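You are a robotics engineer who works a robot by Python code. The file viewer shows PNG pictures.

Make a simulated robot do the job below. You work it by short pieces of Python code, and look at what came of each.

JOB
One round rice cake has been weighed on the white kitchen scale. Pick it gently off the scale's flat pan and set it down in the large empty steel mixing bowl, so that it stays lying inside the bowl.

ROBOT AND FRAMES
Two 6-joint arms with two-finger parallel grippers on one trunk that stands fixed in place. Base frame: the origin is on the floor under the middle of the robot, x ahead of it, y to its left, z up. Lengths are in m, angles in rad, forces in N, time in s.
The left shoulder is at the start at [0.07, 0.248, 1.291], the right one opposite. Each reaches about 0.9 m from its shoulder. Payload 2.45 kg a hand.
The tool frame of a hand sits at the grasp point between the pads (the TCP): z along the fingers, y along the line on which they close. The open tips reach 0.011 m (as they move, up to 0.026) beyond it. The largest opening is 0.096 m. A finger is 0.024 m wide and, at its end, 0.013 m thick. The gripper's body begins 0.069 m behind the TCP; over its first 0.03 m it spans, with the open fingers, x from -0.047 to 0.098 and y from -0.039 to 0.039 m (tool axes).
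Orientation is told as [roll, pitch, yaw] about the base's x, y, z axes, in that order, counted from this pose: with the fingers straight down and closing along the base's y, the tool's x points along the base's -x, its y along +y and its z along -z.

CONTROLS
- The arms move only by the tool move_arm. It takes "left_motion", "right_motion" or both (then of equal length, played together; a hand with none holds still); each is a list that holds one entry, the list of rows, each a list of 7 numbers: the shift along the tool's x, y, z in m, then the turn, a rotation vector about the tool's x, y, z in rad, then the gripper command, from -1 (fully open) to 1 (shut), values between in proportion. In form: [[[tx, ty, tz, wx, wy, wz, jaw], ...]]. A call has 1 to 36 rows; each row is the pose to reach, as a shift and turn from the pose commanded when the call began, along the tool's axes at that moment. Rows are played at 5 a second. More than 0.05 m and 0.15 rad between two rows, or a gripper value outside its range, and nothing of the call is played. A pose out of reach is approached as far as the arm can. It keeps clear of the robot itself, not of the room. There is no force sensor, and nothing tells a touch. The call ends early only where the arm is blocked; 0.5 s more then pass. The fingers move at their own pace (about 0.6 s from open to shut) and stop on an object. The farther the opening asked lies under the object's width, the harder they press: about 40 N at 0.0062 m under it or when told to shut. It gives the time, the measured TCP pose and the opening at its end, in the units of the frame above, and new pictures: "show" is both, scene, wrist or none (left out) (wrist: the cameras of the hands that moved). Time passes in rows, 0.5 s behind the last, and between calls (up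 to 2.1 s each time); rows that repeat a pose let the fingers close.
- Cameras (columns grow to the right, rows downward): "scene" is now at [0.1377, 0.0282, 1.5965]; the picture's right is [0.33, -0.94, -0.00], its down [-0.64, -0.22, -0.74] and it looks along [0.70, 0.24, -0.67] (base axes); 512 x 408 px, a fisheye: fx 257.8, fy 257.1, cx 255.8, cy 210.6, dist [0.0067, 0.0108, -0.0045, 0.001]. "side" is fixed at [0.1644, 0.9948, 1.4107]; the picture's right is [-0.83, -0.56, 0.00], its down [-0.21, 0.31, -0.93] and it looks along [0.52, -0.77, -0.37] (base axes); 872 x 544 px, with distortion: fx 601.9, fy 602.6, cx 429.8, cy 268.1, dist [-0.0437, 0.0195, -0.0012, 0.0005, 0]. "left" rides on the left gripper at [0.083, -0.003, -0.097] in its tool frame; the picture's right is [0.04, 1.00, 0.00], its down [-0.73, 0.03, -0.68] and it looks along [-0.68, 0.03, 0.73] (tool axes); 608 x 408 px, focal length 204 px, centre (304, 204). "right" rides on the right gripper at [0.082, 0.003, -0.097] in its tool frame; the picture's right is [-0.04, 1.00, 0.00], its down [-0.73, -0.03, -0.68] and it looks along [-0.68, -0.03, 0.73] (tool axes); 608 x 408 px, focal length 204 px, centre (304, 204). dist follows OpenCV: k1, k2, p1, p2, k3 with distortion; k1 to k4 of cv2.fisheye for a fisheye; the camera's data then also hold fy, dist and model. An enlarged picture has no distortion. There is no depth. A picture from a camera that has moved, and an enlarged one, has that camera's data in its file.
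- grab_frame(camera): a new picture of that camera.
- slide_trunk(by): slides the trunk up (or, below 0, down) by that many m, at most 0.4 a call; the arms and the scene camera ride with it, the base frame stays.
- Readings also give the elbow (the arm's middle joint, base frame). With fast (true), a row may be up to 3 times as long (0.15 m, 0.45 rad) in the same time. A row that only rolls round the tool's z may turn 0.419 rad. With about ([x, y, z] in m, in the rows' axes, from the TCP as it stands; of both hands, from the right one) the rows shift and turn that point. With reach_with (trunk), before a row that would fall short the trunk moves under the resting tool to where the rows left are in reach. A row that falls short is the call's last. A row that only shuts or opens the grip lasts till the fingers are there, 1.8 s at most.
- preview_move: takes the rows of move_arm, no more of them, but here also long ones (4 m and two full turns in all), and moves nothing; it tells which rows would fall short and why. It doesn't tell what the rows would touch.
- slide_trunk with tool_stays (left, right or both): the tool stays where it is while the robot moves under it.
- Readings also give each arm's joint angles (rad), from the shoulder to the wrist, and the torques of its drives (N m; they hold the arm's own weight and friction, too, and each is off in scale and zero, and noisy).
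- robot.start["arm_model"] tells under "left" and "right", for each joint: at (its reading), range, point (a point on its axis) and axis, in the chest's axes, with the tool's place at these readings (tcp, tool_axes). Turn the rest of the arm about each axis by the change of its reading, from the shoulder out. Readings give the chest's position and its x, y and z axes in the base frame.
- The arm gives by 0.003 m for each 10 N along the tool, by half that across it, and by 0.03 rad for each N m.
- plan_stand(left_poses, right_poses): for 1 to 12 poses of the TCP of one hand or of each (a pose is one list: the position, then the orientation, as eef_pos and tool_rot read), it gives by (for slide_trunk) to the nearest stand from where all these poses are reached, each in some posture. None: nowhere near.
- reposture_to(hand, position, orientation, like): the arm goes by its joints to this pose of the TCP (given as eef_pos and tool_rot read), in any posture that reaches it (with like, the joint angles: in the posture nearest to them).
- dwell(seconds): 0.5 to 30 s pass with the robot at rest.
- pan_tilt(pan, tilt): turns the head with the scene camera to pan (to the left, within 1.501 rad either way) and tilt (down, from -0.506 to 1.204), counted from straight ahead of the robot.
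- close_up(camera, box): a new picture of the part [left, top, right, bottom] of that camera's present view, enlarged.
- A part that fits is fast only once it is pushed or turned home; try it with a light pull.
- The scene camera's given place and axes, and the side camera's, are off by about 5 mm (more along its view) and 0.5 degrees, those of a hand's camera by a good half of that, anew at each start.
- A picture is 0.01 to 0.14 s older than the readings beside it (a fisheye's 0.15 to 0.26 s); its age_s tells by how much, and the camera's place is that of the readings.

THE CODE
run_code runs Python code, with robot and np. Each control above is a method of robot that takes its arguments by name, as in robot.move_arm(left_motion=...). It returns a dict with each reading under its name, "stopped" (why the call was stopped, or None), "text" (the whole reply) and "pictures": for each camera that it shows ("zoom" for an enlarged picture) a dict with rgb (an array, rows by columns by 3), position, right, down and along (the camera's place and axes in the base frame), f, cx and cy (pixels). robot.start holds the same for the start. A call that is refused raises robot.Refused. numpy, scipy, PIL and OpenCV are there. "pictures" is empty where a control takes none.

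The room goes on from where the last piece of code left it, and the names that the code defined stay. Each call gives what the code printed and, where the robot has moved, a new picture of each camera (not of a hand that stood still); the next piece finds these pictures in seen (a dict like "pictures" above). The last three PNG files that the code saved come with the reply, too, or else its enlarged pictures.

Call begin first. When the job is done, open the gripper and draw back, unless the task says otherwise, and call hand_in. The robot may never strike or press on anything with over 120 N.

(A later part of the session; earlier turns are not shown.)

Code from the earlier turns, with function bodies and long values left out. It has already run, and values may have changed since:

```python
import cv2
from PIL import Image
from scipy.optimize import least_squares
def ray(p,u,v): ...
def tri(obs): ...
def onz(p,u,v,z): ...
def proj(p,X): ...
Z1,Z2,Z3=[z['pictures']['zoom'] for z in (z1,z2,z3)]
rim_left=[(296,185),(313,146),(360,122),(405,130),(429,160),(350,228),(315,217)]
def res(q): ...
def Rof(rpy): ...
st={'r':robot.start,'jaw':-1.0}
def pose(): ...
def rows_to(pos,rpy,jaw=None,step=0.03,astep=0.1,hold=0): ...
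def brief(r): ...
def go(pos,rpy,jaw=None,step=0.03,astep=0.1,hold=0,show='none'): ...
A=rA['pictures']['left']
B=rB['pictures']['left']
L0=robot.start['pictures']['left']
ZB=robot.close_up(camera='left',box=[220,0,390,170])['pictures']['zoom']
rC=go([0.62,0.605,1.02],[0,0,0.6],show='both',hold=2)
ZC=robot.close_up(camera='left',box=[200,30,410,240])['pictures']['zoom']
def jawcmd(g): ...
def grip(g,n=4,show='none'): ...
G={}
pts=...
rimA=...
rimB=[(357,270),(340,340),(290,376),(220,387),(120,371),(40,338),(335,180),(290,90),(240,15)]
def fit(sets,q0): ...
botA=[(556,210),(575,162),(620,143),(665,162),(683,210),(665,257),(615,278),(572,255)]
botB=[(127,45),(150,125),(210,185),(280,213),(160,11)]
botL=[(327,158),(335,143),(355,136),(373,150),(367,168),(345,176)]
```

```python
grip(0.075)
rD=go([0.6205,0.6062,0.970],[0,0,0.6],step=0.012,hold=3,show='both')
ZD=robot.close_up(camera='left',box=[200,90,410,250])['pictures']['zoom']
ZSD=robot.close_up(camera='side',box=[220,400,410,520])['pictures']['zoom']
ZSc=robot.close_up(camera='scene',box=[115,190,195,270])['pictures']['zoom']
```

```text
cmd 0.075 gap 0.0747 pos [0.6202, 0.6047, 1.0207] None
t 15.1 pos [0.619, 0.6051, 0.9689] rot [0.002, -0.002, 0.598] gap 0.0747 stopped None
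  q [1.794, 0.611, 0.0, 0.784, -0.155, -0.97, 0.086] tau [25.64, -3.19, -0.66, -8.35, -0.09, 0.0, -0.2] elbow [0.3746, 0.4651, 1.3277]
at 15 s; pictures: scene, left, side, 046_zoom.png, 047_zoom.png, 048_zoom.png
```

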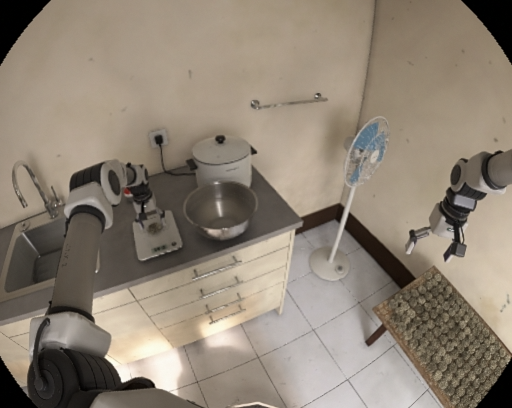

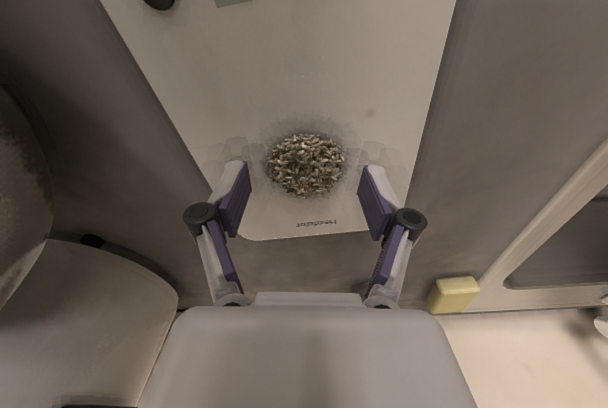

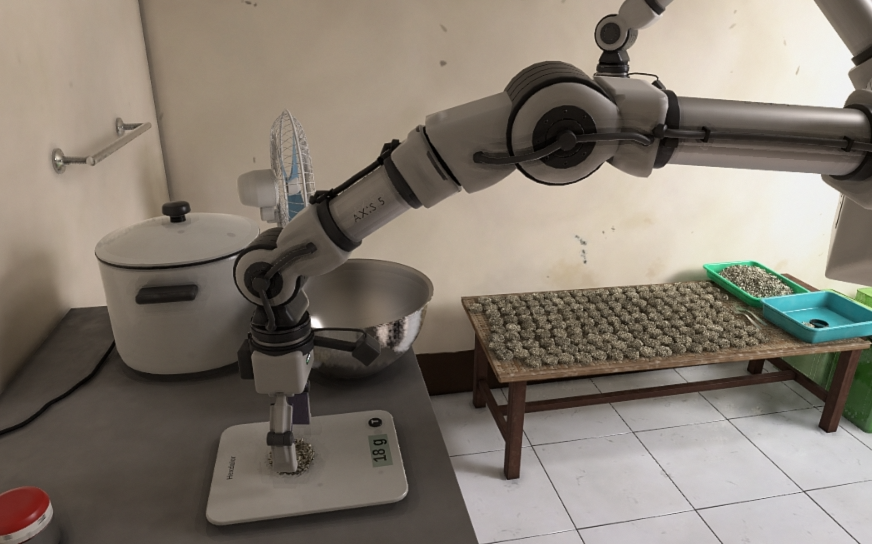

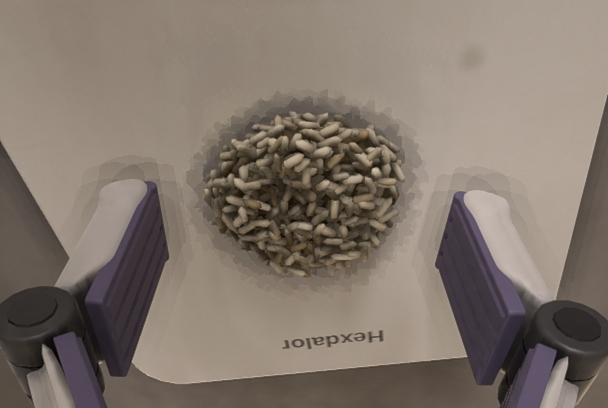

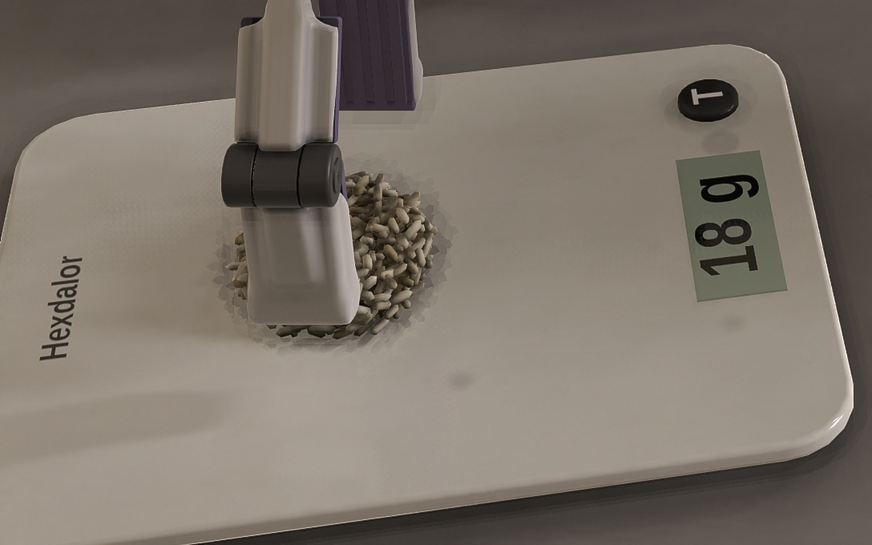

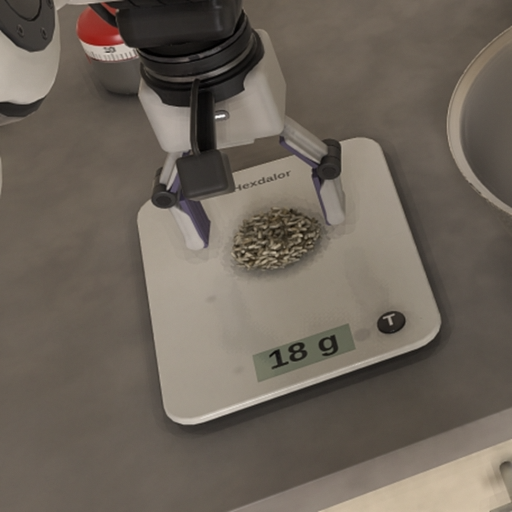

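```python
p,R=pose()
print('spot',tri([(A,997/2,162/2),(ZB,387,182),(Z2,354,181),(ZC,406,121),(ZD,472,58)]))
print('spot side/wrist',tri([(ZSD,460,380),(ZD,472,58)]))
print('pad tip near corner side/wrist',tri([(ZSD,414,110),(ZD,155,183)]))
out=[(204,192),(215,160),(240,135),(275,117),(305,112),(345,115),(375,132),(401,157),(399,200),(385,235),(360,262),(305,276),(275,270),(240,248),(217,222)]
for z in (0.932,0.936,0.94):
    X=np.array([R.T@(onz(ZD,u,v,z)-p) for u,v in out])
    s=least_squares(lambda q:np.hypot(X[:,0]-q[0],X[:,1]-q[1])-q[2],[0,0,0.028])
    print(z,s.x,X.min(0),X.max(0))
for (u,v),sg in zip([(155,183),(169,256),(457,193),(436,265)],(-1,-1,1,1)):
    o,d=ray(ZD,u,v);o=R.T@(o-p);d=R.T@d
    print(o+d*(sg*0.0747/2-o[1])/d[1])
# height of cake top by feature matching between two wrist views
print('grain',tri([(ZD,294,161),(ZC,300,183)]),tri([(ZD,303,146),(ZC,306,172)]))
```

```text
spot (array([0.5642, 0.6175, 0.9299]), [0.0012, 0.0007, 0.0011, 0.0011, 0.0005])
spot side/wrist (array([0.566 , 0.6186, 0.9304]), [0.0016, 0.0016])
pad tip near corner side/wrist (array([0.6309, 0.5672, 0.954 ]), [0.0013, 0.0013])
0.932 [-0.0054  0.001   0.0292] [-0.0353 -0.0299  0.0368] [0.023  0.0291 0.037 ]
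0.936 [-0.0028  0.0008  0.0284] [-0.0318 -0.0291  0.0328] [0.0248 0.0281 0.033 ]
0.94 [-0.0002  0.0007  0.0275] [-0.0283 -0.0283  0.0288] [0.0265 0.0271 0.029 ]
[ 0.0134 -0.0374  0.0142]
[-0.0107 -0.0374  0.0155]
[0.0141 0.0374 0.0134]
[-0.0097  0.0374  0.0139]
grain (array([0.6098, 0.5943, 0.9417]), [0.0006, 0.0006]) (array([0.6035, 0.5927, 0.9452]), [0.0004, 0.0004])
at 15 s; pictures: none, as the robot has not moved
```

```python
r=go([0.6218,0.608,0.954],[0,0,0.6],step=0.005,hold=3)
grip(0.064)
def look():
    a=robot.close_up(camera='left',box=[220,110,390,240])['pictures']['zoom']
    b=robot.close_up(camera='side',box=[240,405,410,505])['pictures']['zoom']
    c=robot.close_up(camera='scene',box=[115,190,195,270])['pictures']['zoom']
    return a,b,c
E=look()
```

```text
t 16.9 pos [0.6233, 0.6094, 0.9548] rot [0.002, -0.002, 0.598] gap 0.0747 stopped None
  q [1.728, 0.602, 0.0, 0.709, -0.106, -0.988, 0.059] tau [25.3, -2.21, -1.11, -8.01, 0.01, -0.07, -0.16] elbow [0.3783, 0.4613, 1.3083]
cmd 0.064 gap 0.0643 pos [0.6233, 0.6091, 0.9553] None
at 18 s; pictures: scene, left, side, 052_zoom.png, 053_zoom.png, 054_zoom.png
```

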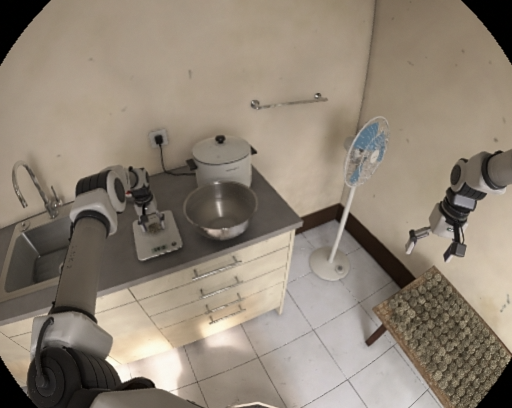

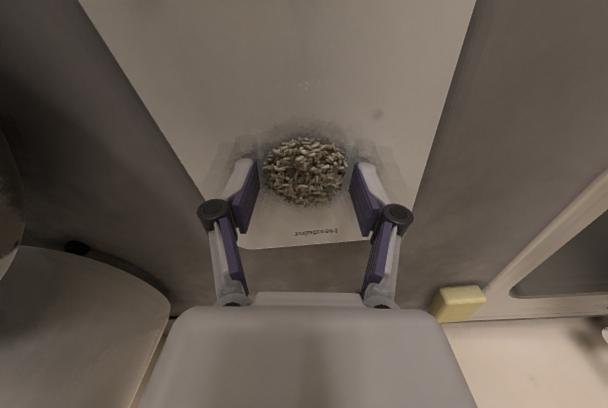

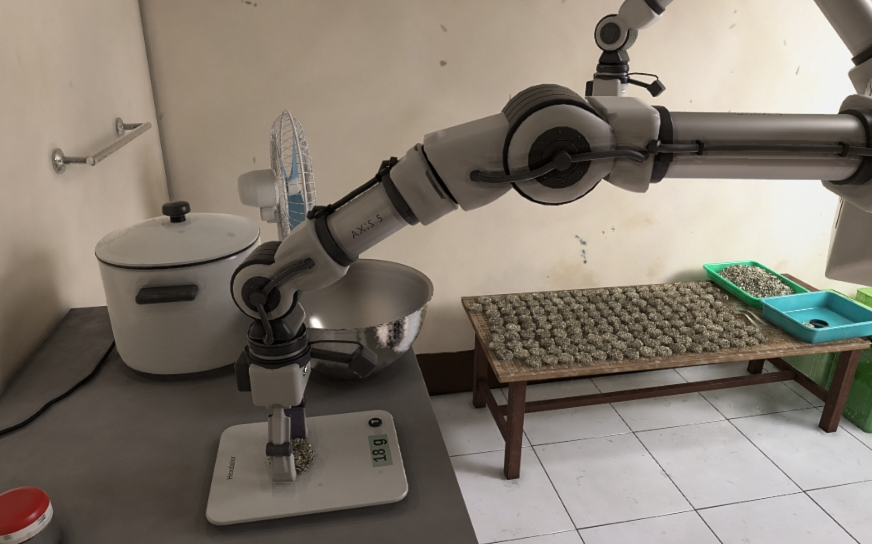

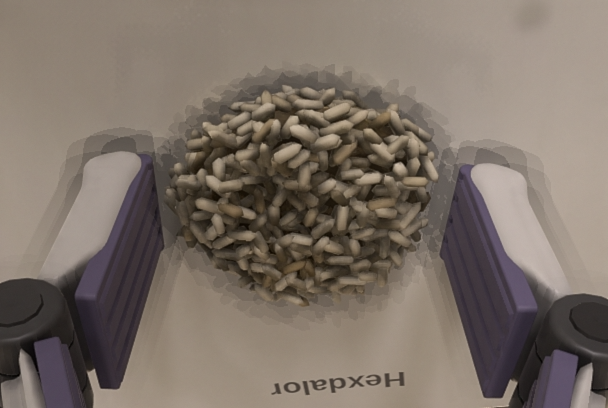

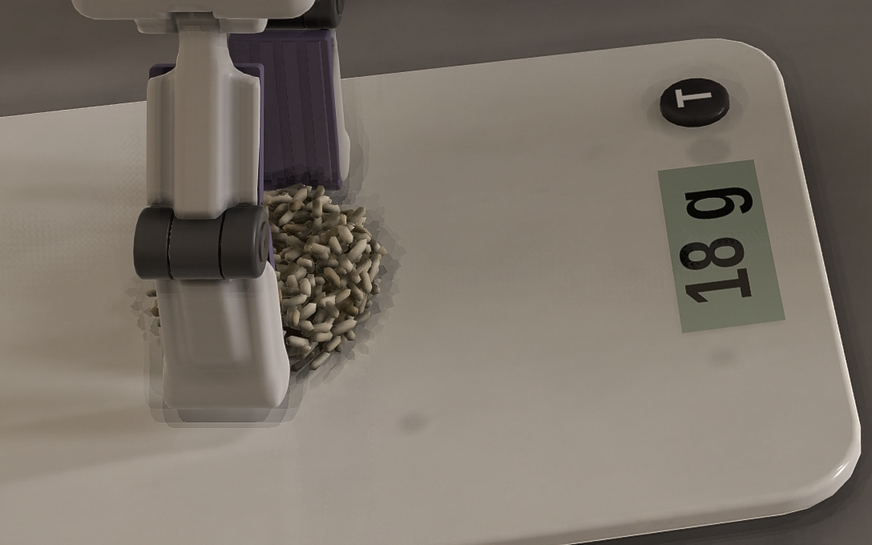

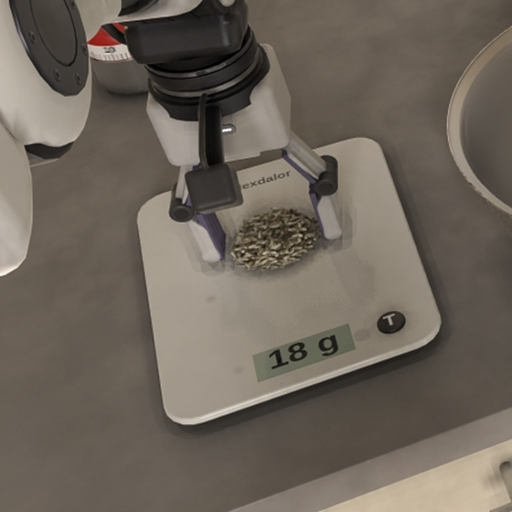

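```python
r=robot.move_arm(left_motion=[[[0.0015,0,0.0025,0,0,0,st['jaw']]]*3]);st['r']=r;brief(r)
for g in (0.060,0.058,0.057,0.056,0.055):
    r=grip(g,n=5)
    if r['left_finger_gap']-g>0.0006: break
E=look()
```

```text
t 18.7 pos [0.6211, 0.6076, 0.9524] rot [0.001, 0.0, 0.607] gap 0.0643 stopped None
  q [1.726, 0.602, 0.0, 0.714, -0.106, -0.984, 0.068] tau [26.09, -2.69, -0.99, -8.08, -0.03, -0.06, -0.21] elbow [0.3827, 0.4613, 1.309]
cmd 0.06 gap 0.0602 pos [0.6211, 0.6065, 0.9533] None
cmd 0.058 gap 0.0581 pos [0.6207, 0.6067, 0.9529] None
cmd 0.057 gap 0.0581 pos [0.6207, 0.6067, 0.9528] None
at 22 s; pictures: scene, left, side, 060_zoom.png, 061_zoom.png, 062_zoom.png
```

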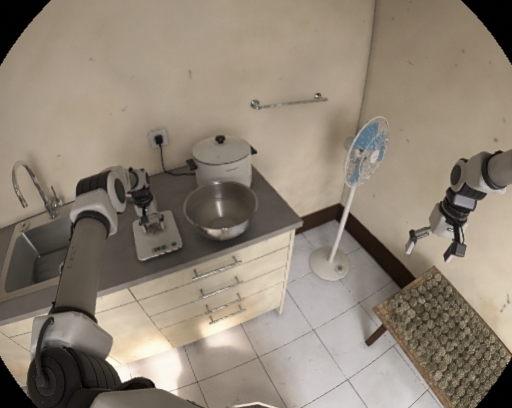

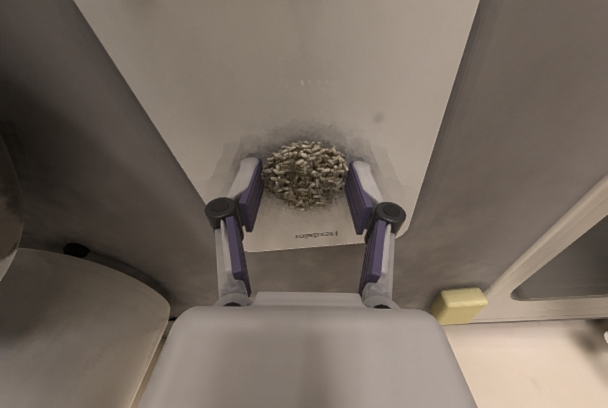

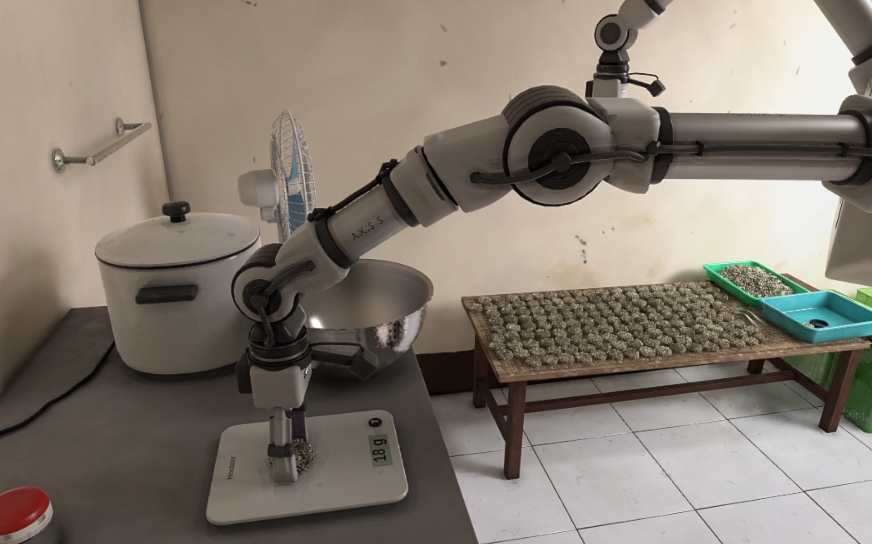

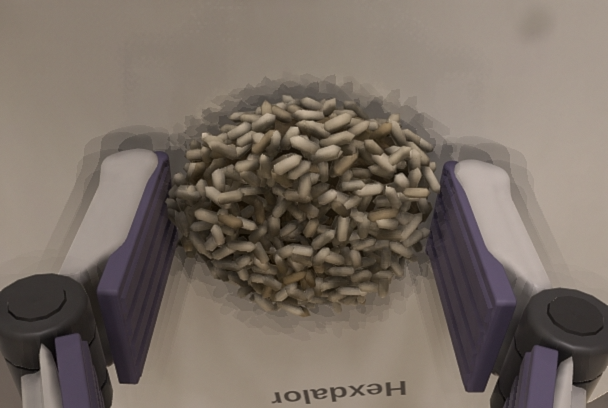

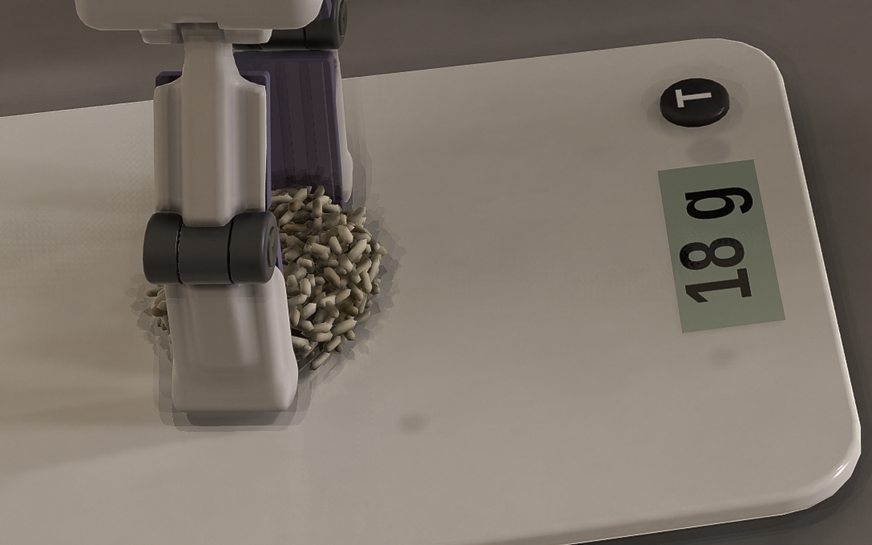

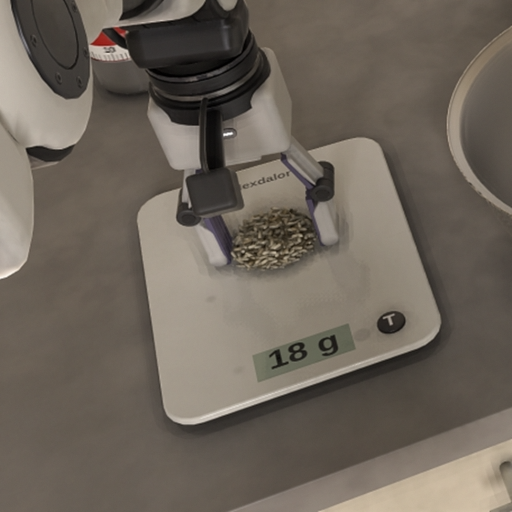

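```python
r=grip(0.056,n=6)
print(r['text'])
E=look()
```

```text
cmd 0.056 gap 0.0558 pos [0.6217, 0.608, 0.9529] None
t: 23.7
left_eef_pos: [0.6217, 0.608, 0.9529]
left_tool_rot: [-0.004, -0.006, 0.605]
left_finger_gap: 0.0558
left_joint angles: [1.731, 0.606, 0.0, 0.721, -0.103, -0.974, 0.063]
left_joint torques: [25.27, -2.33, -0.81, -8.11, 0.0, -0.07, -0.15]
left_elbow: [0.3805, 0.4627, 1.3071]
right_eef_pos: [0.5639, -0.2477, 1.1891]
right_tool_rot: [-0.001, 0.001, 0.0]
right_finger_gap: 0.096
right_joint angles: [2.546, 0.002, 0.0, 1.712, -0.002, -0.833, 0.0]
right_joint torques: [20.45, 3.07, -0.14, -8.0, -0.01, -0.1, -0.33]
right_elbow: [0.31, -0.2483, 1.587]
left joints allow a turn about the tool's z of: [2.967, -2.793]
trunk travel left (down, up): [-0.775, 0.065]
chest position: [0.0057, 0.0032, 1.2908]
chest axes: [[1.0, 0.0, -0.0043], [0.0, 1.0, -0.0014], [0.0043, 0.0014, 1.0]]
head pan, tilt: [0.333, 0.737]
at 24 s; pictures: scene, side, 065_zoom.png, 066_zoom.png, 067_zoom.png
```

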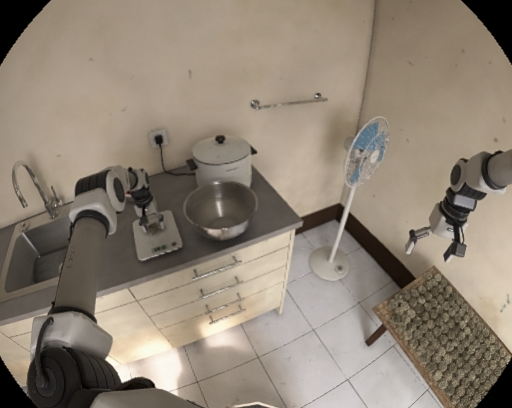

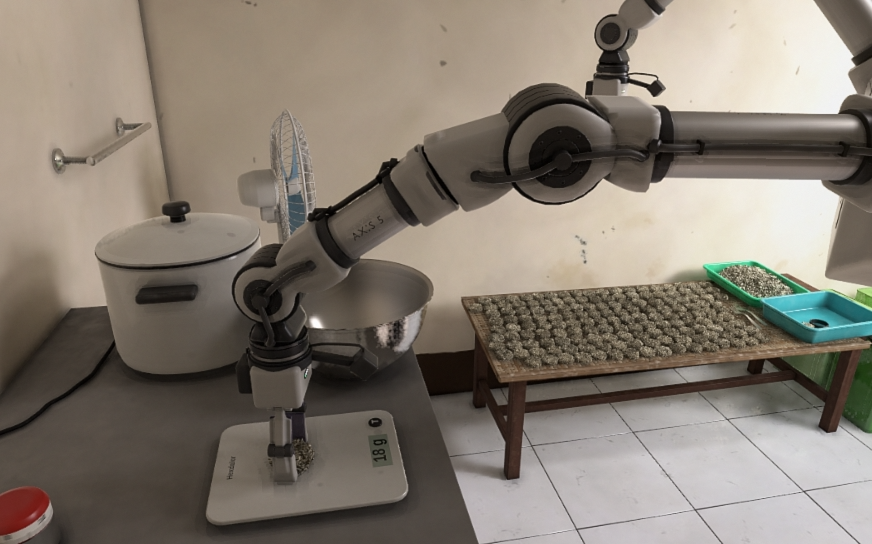

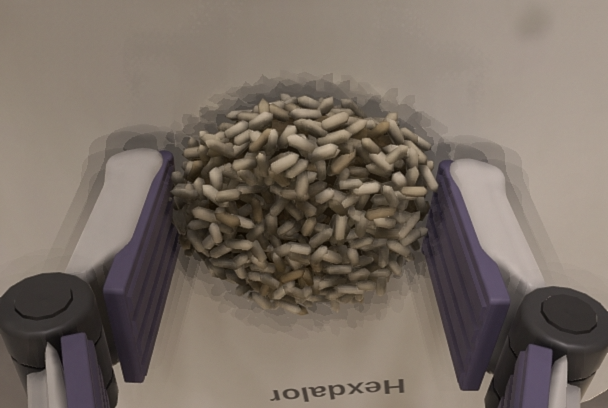

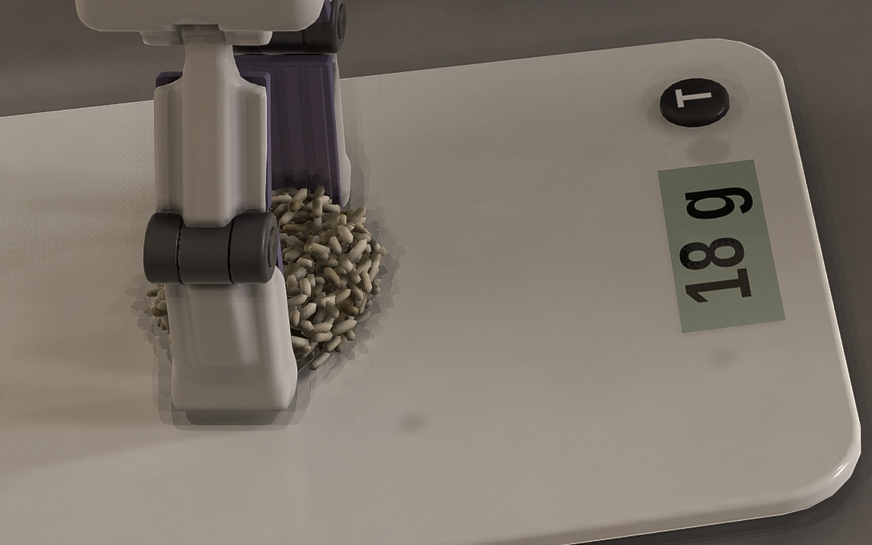

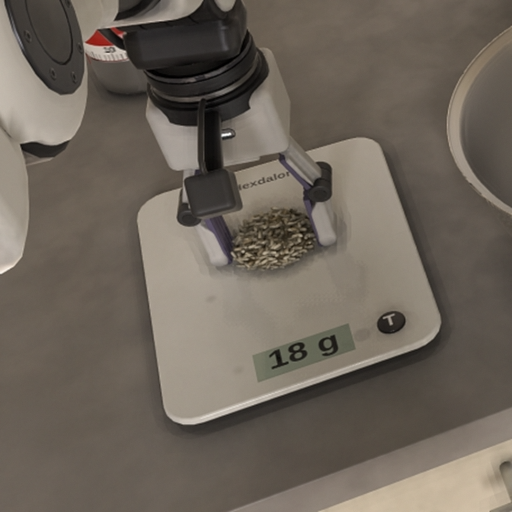

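```python
r=grip(0.0544,n=6)
E=look()
```

```text
cmd 0.0544 gap 0.0545 pos [0.6219, 0.6078, 0.953] None
at 25 s; pictures: scene, side, 070_zoom.png, 071_zoom.png, 072_zoom.png
```

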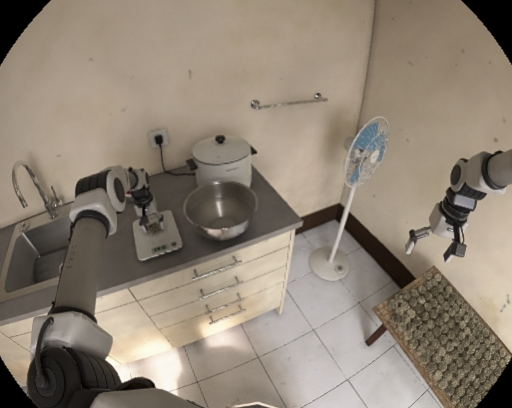

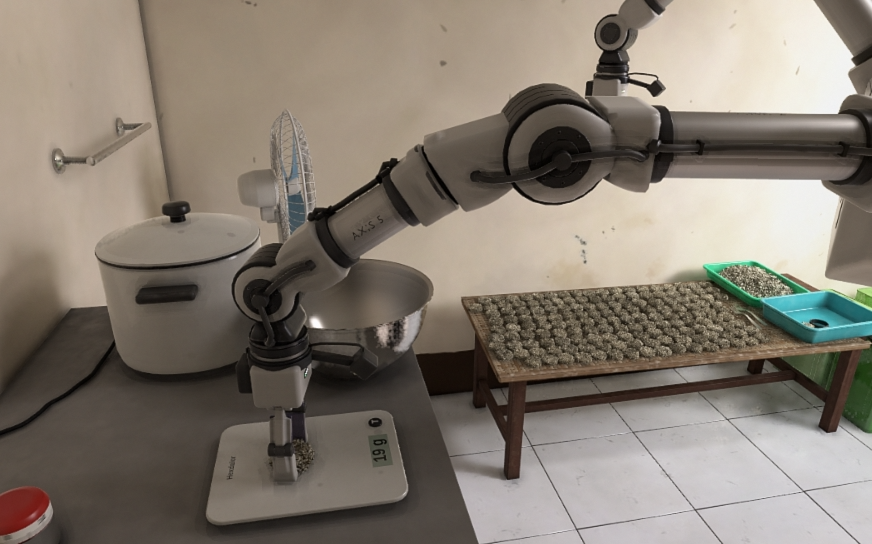

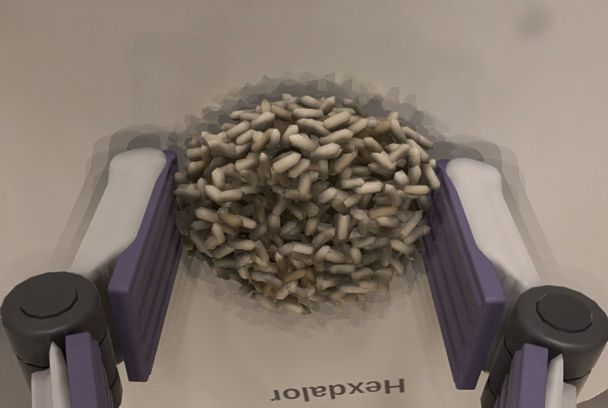

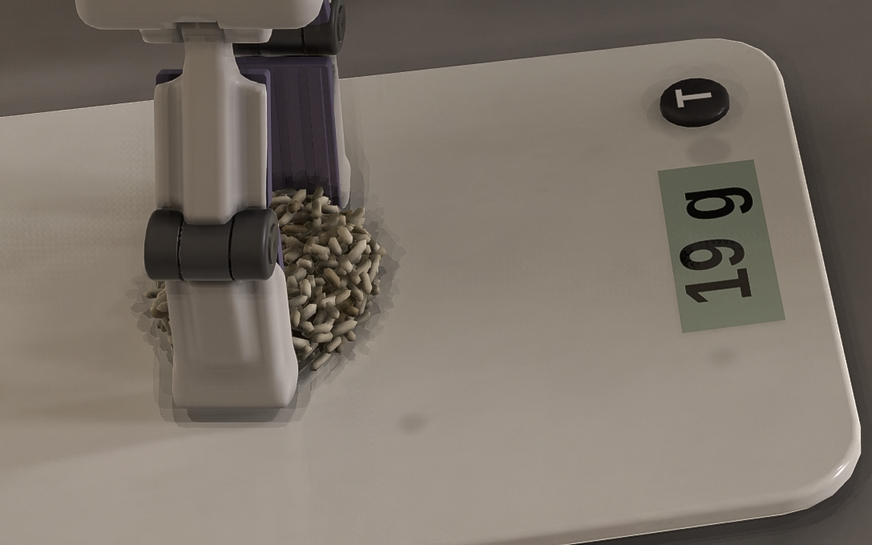

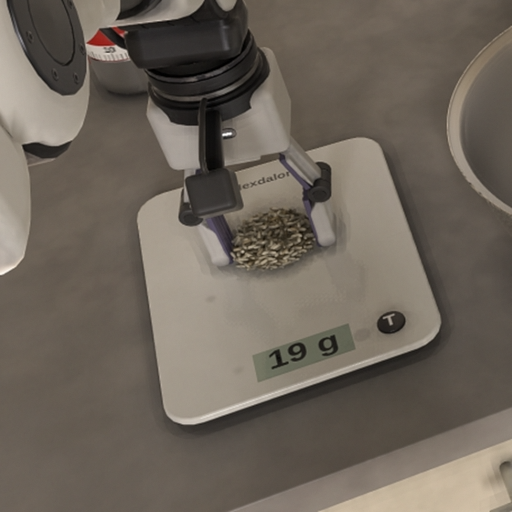

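```python
r=grip(0.0529,n=6)
E=look()
```

```text
cmd 0.0529 gap 0.0532 pos [0.6214, 0.6078, 0.9529] None
at 27 s; pictures: scene, side, 075_zoom.png, 076_zoom.png, 077_zoom.png
```

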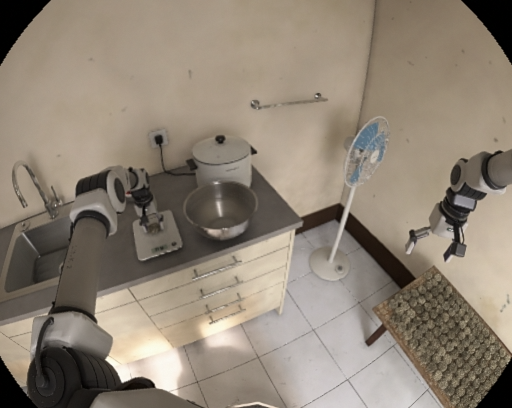

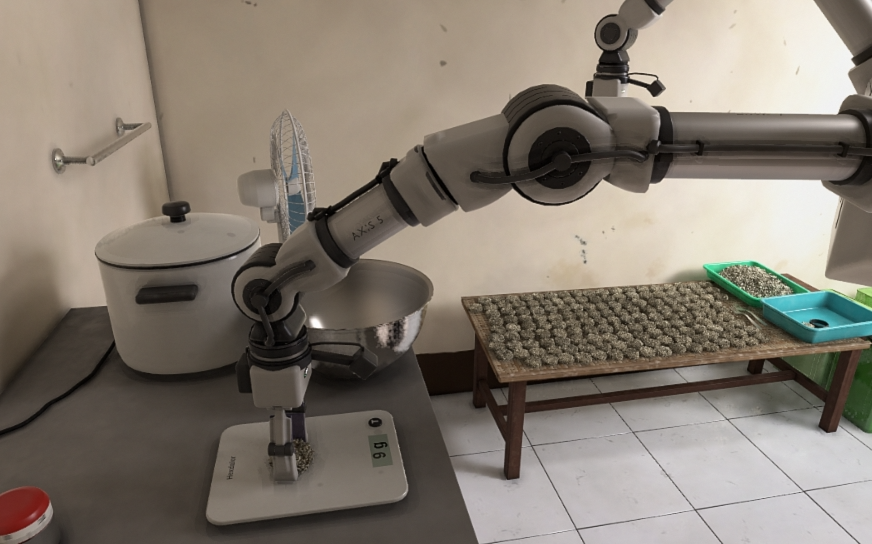

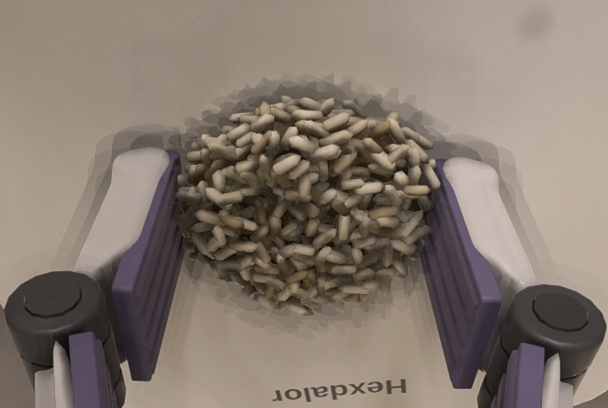

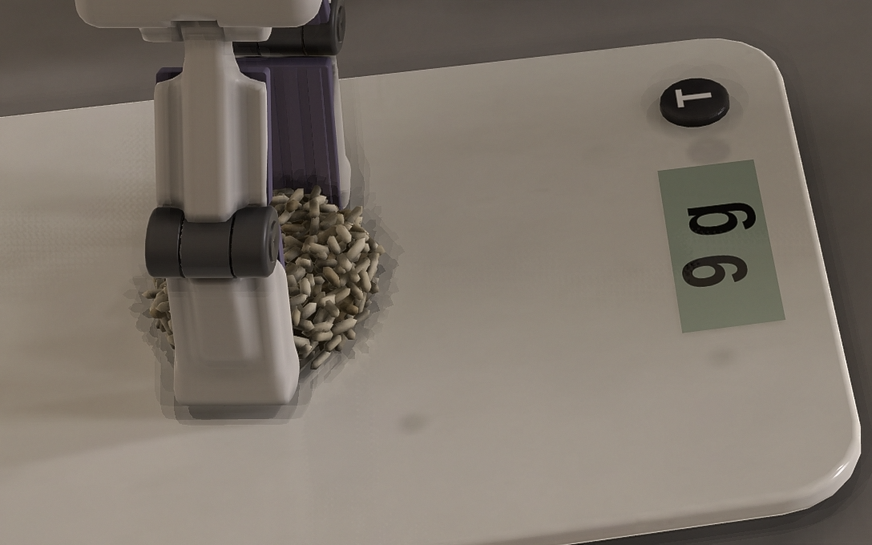

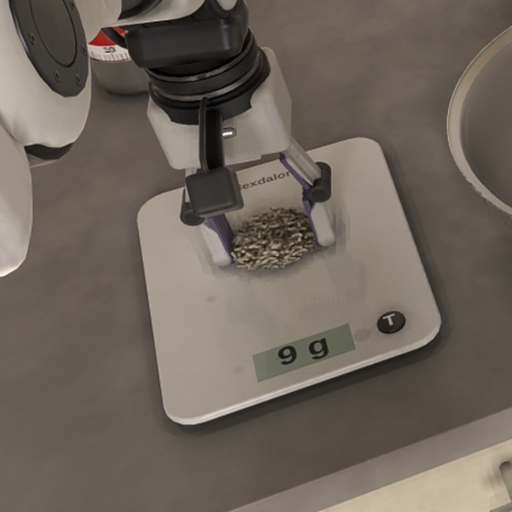

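```python
r=robot.move_arm(left_motion=[[[0,0,-0.002*min(i+1,4),0,0,0,st['jaw']] for i in range(7)]]);st['r']=r;brief(r)
E=look()
r=robot.dwell(seconds=2);st['r']=r;brief(r)
E2=robot.close_up(camera='left',box=[220,110,390,240])['pictures']['zoom']
Image.fromarray(np.hstack([E[0]['rgb'],E2['rgb']])).save('w.png')
Image.fromarray(robot.close_up(camera='side',box=[240,405,410,505])['pictures']['zoom']['rgb']).save('s.png')
```

```text
t 28.0 pos [0.6214, 0.6079, 0.9603] rot [-0.001, -0.002, 0.604] gap 0.0532 stopped None
  q [1.752, 0.607, 0.0, 0.733, -0.12, -0.984, 0.072] tau [25.36, -2.56, -1.02, -8.1, -0.03, -0.06, -0.22] elbow [0.3764, 0.4632, 1.3155]
t 30.0 pos [0.6213, 0.6078, 0.9603] rot [-0.001, -0.002, 0.604] gap 0.0532 stopped None
  q [1.752, 0.607, 0.0, 0.733, -0.12, -0.984, 0.072] tau [25.35, -2.28, -0.7, -8.33, 0.06, -0.05, -0.16] elbow [0.3764, 0.4632, 1.3155]
at 30 s; pictures: scene, left, side, w.png, s.png
```

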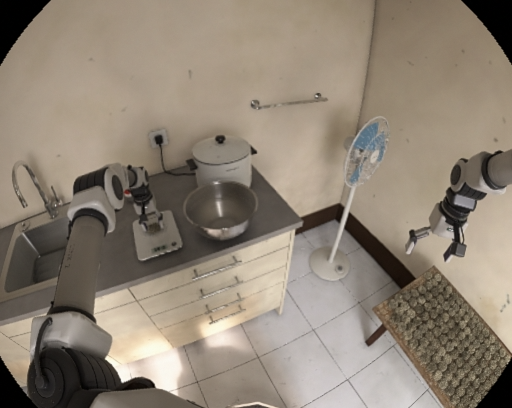

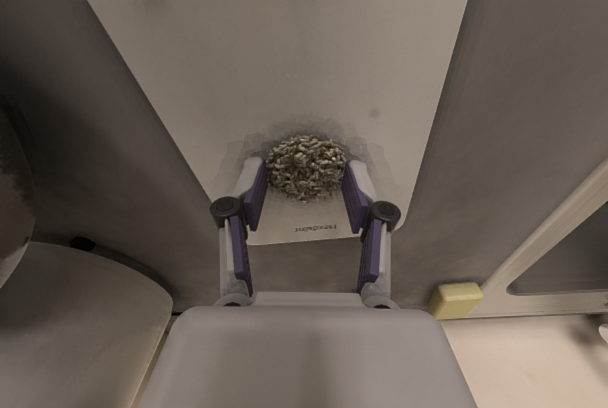

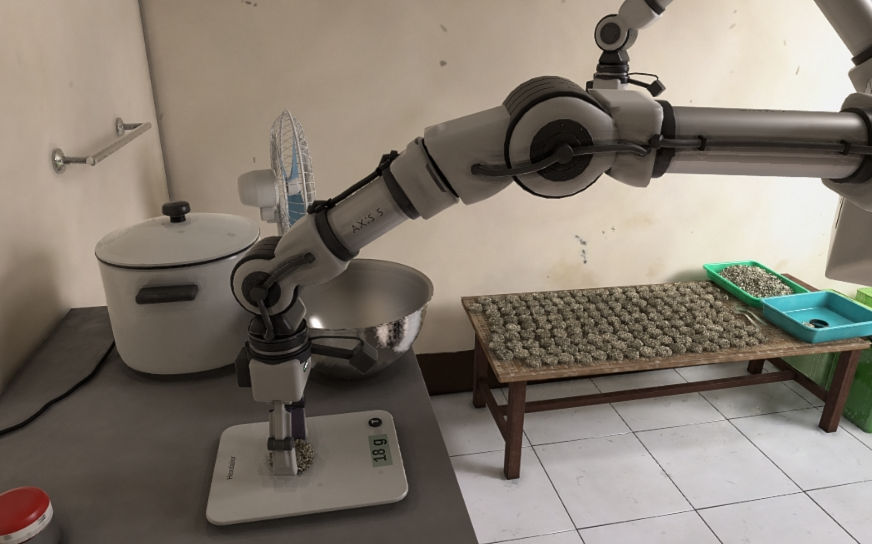

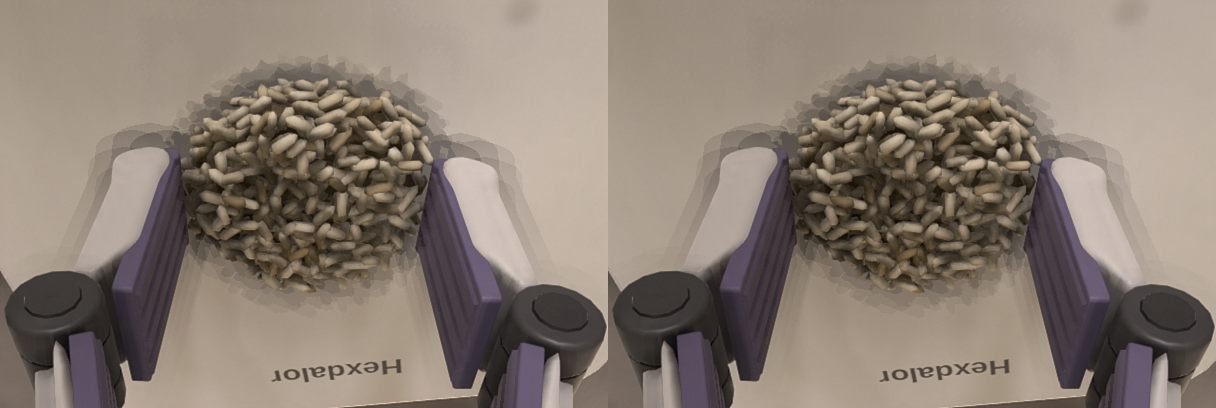

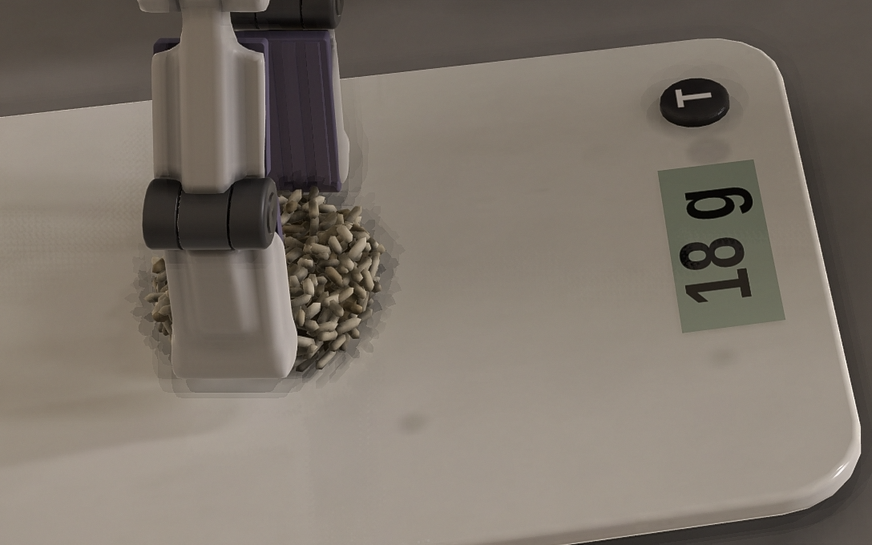

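```python
grip(0.062)
r=robot.move_arm(left_motion=[[[0,0,0.0095*min(i+1,4)/4,0,0,0,st['jaw']] for i in range(6)]]);st['r']=r;brief(r)
grip(0.056,n=4)
a=robot.close_up(camera='side',box=[240,405,410,505])['pictures']['zoom']
Image.fromarray(a['rgb']).save('s0.png')
grip(0.0525,n=6)
E=look()
Image.fromarray(E[0]['rgb']).save('w.png');Image.fromarray(E[1]['rgb']).save('s.png')
```

```text
cmd 0.062 gap 0.0618 pos [0.6218, 0.6072, 0.9605] None
t 32.5 pos [0.6213, 0.6075, 0.9499] rot [-0.003, 0.002, 0.603] gap 0.0618 stopped None
  q [1.723, 0.604, 0.0, 0.71, -0.099, -0.984, 0.061] tau [26.15, -1.6, -0.81, -7.9, 0.0, 0.02, -0.2] elbow [0.3806, 0.4614, 1.3044]
cmd 0.056 gap 0.056 pos [0.622, 0.6082, 0.9513] None
cmd 0.0525 gap 0.0525 pos [0.6204, 0.6081, 0.9517] None
at 35 s; pictures: scene, left, side, s0.png, w.png, s.png
```

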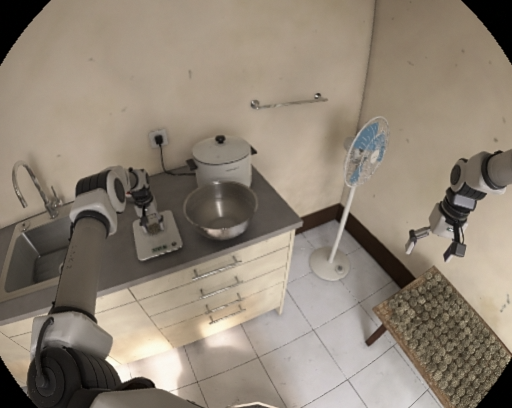

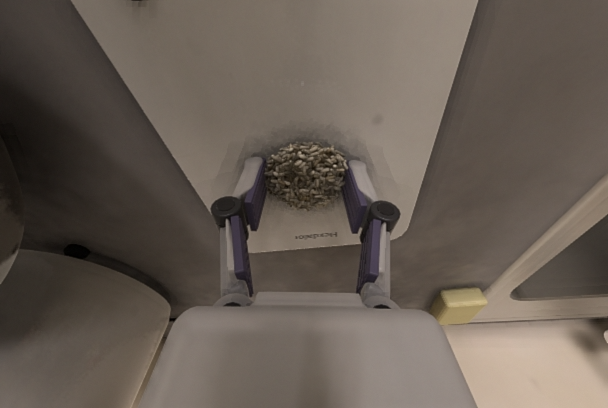

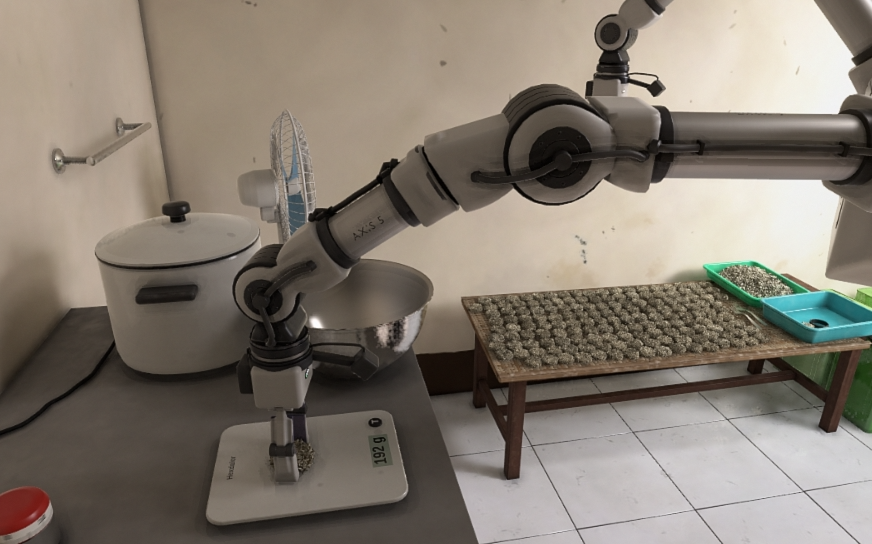

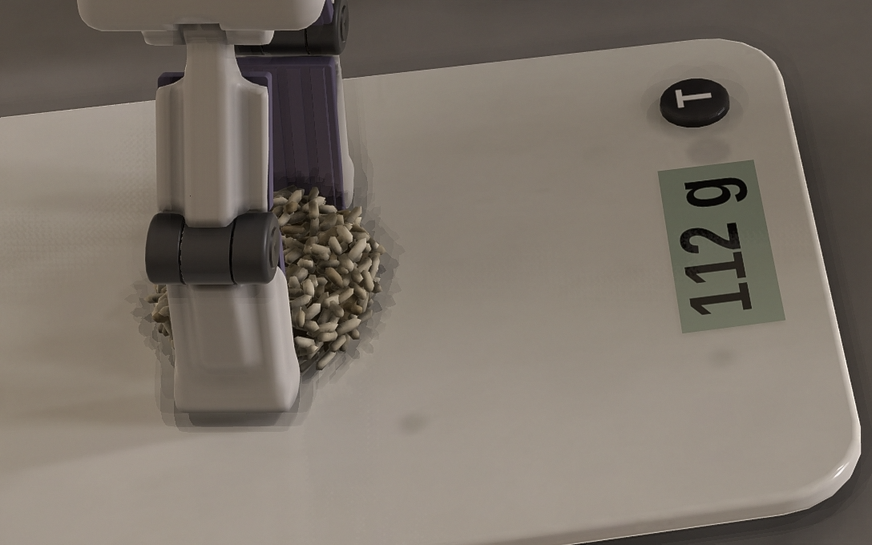

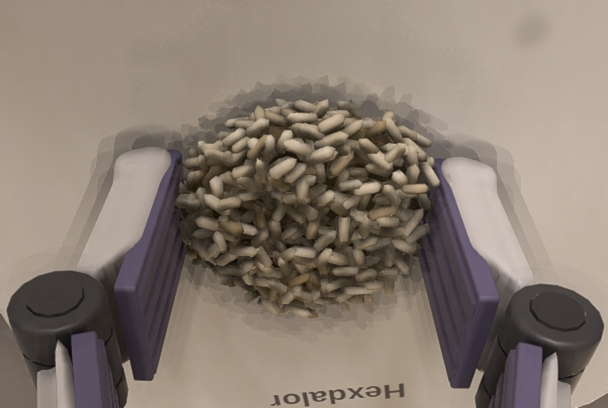

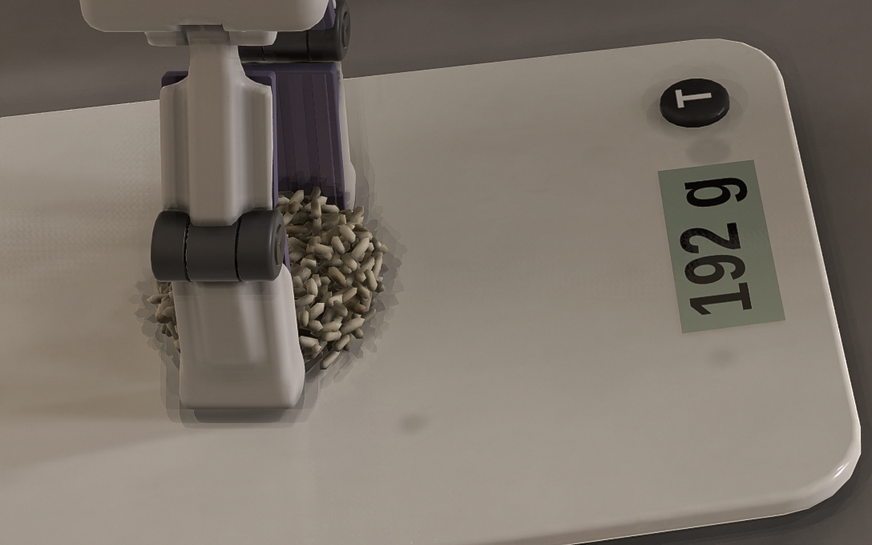

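```python
r=robot.move_arm(left_motion=[[[0,0,-0.0013,0,0,0,jawcmd(0.056)]]*4]);st['r']=r;st['jaw']=jawcmd(0.056);brief(r)
grip(0.0515,n=6)
E=look()
```

```text
t 36.0 pos [0.6209, 0.6079, 0.952] rot [0.001, 0.002, 0.601] gap 0.0564 stopped None
  q [1.728, 0.602, 0.0, 0.716, -0.105, -0.983, 0.065] tau [24.94, -2.46, -1.04, -8.38, 0.04, -0.17, -0.2] elbow [0.3803, 0.4617, 1.3086]
cmd 0.0515 gap 0.0524 pos [0.6214, 0.6083, 0.9528] None
at 38 s; pictures: scene, side, 098_zoom.png, 099_zoom.png, 100_zoom.png
```

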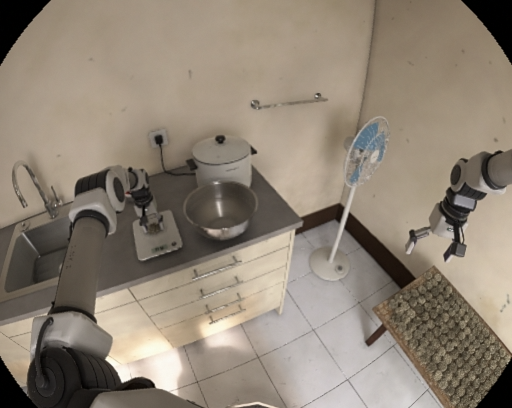

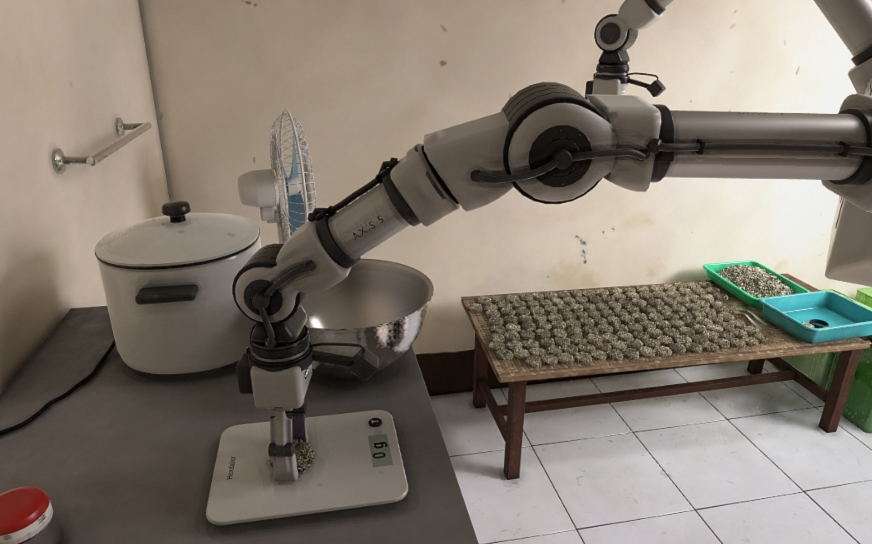

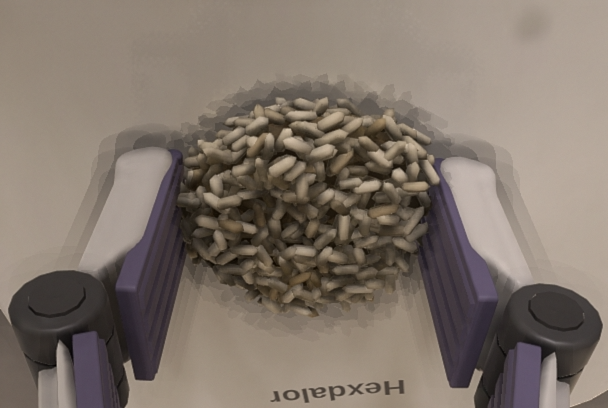

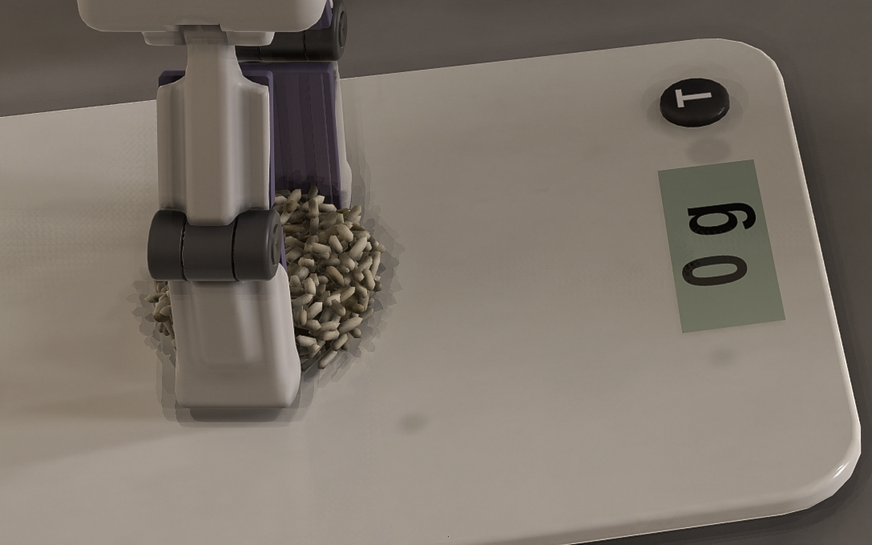

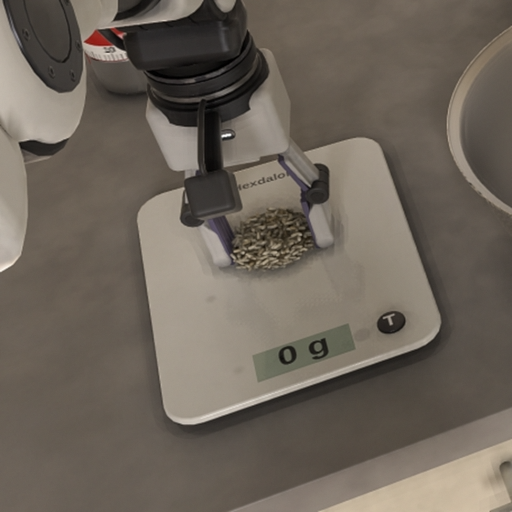

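```python
H0=E[0]
r=robot.move_arm(left_motion=[[[0,0,-0.0015*min(i+1,4),0,0,0,st['jaw']] for i in range(6)]]);st['r']=r;brief(r)
E1=robot.close_up(camera='left',box=[220,110,390,240])['pictures']['zoom']
r=robot.dwell(seconds=5);st['r']=r;brief(r)
E2=robot.close_up(camera='left',box=[220,110,390,240])['pictures']['zoom']
Image.fromarray(np.hstack([H0['rgb'],E1['rgb'],E2['rgb']])).save('w.png')
Image.fromarray(robot.close_up(camera='side',box=[240,405,410,505])['pictures']['zoom']['rgb']).save('s.png')
def slip(a,b):
    ga=cv2.cvtColor(a['rgb'],cv2.COLOR_RGB2GRAY);gb=cv2.cvtColor(b['rgb'],cv2.COLOR_RGB2GRAY)
    out=[]
    for (x,y) in ((300,140),(230,200),(380,200),(300,260)):
        t=ga[y-25:y+25,x-25:x+25];m=cv2.matchTemplate(gb,t,cv2.TM_CCOEFF_NORMED);_,v,_,l=cv2.minMaxLoc(m)
        out.append((l[0]+25-x,l[1]+25-y,round(v,2)))
    return out
print(slip(H0,E1),slip(H0,E2))
```

```text
t 38.9 pos [0.6226, 0.608, 0.9585] rot [-0.004, -0.005, 0.602] gap 0.0524 stopped None
  q [1.752, 0.607, 0.0, 0.742, -0.12, -0.972, 0.07] tau [25.2, -2.21, -0.53, -8.53, 0.08, -0.09, -0.19] elbow [0.3765, 0.4639, 1.3134]
t 43.9 pos [0.6227, 0.6081, 0.9585] rot [-0.004, -0.005, 0.602] gap 0.0524 stopped None
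  q [1.752, 0.607, 0.0, 0.742, -0.12, -0.972, 0.07] tau [25.78, -2.32, -0.77, -7.94, 0.0, -0.08, -0.23] elbow [0.3765, 0.4639, 1.3134]
[(0, 0, 1.0), (0, 0, 1.0), (0, 0, 1.0), (0, 0, 1.0)] [(0, 0, 1.0), (0, 0, 1.0), (0, 0, 1.0), (0, 0, 1.0)]
at 44 s; pictures: scene, left, side, w.png, s.png
```

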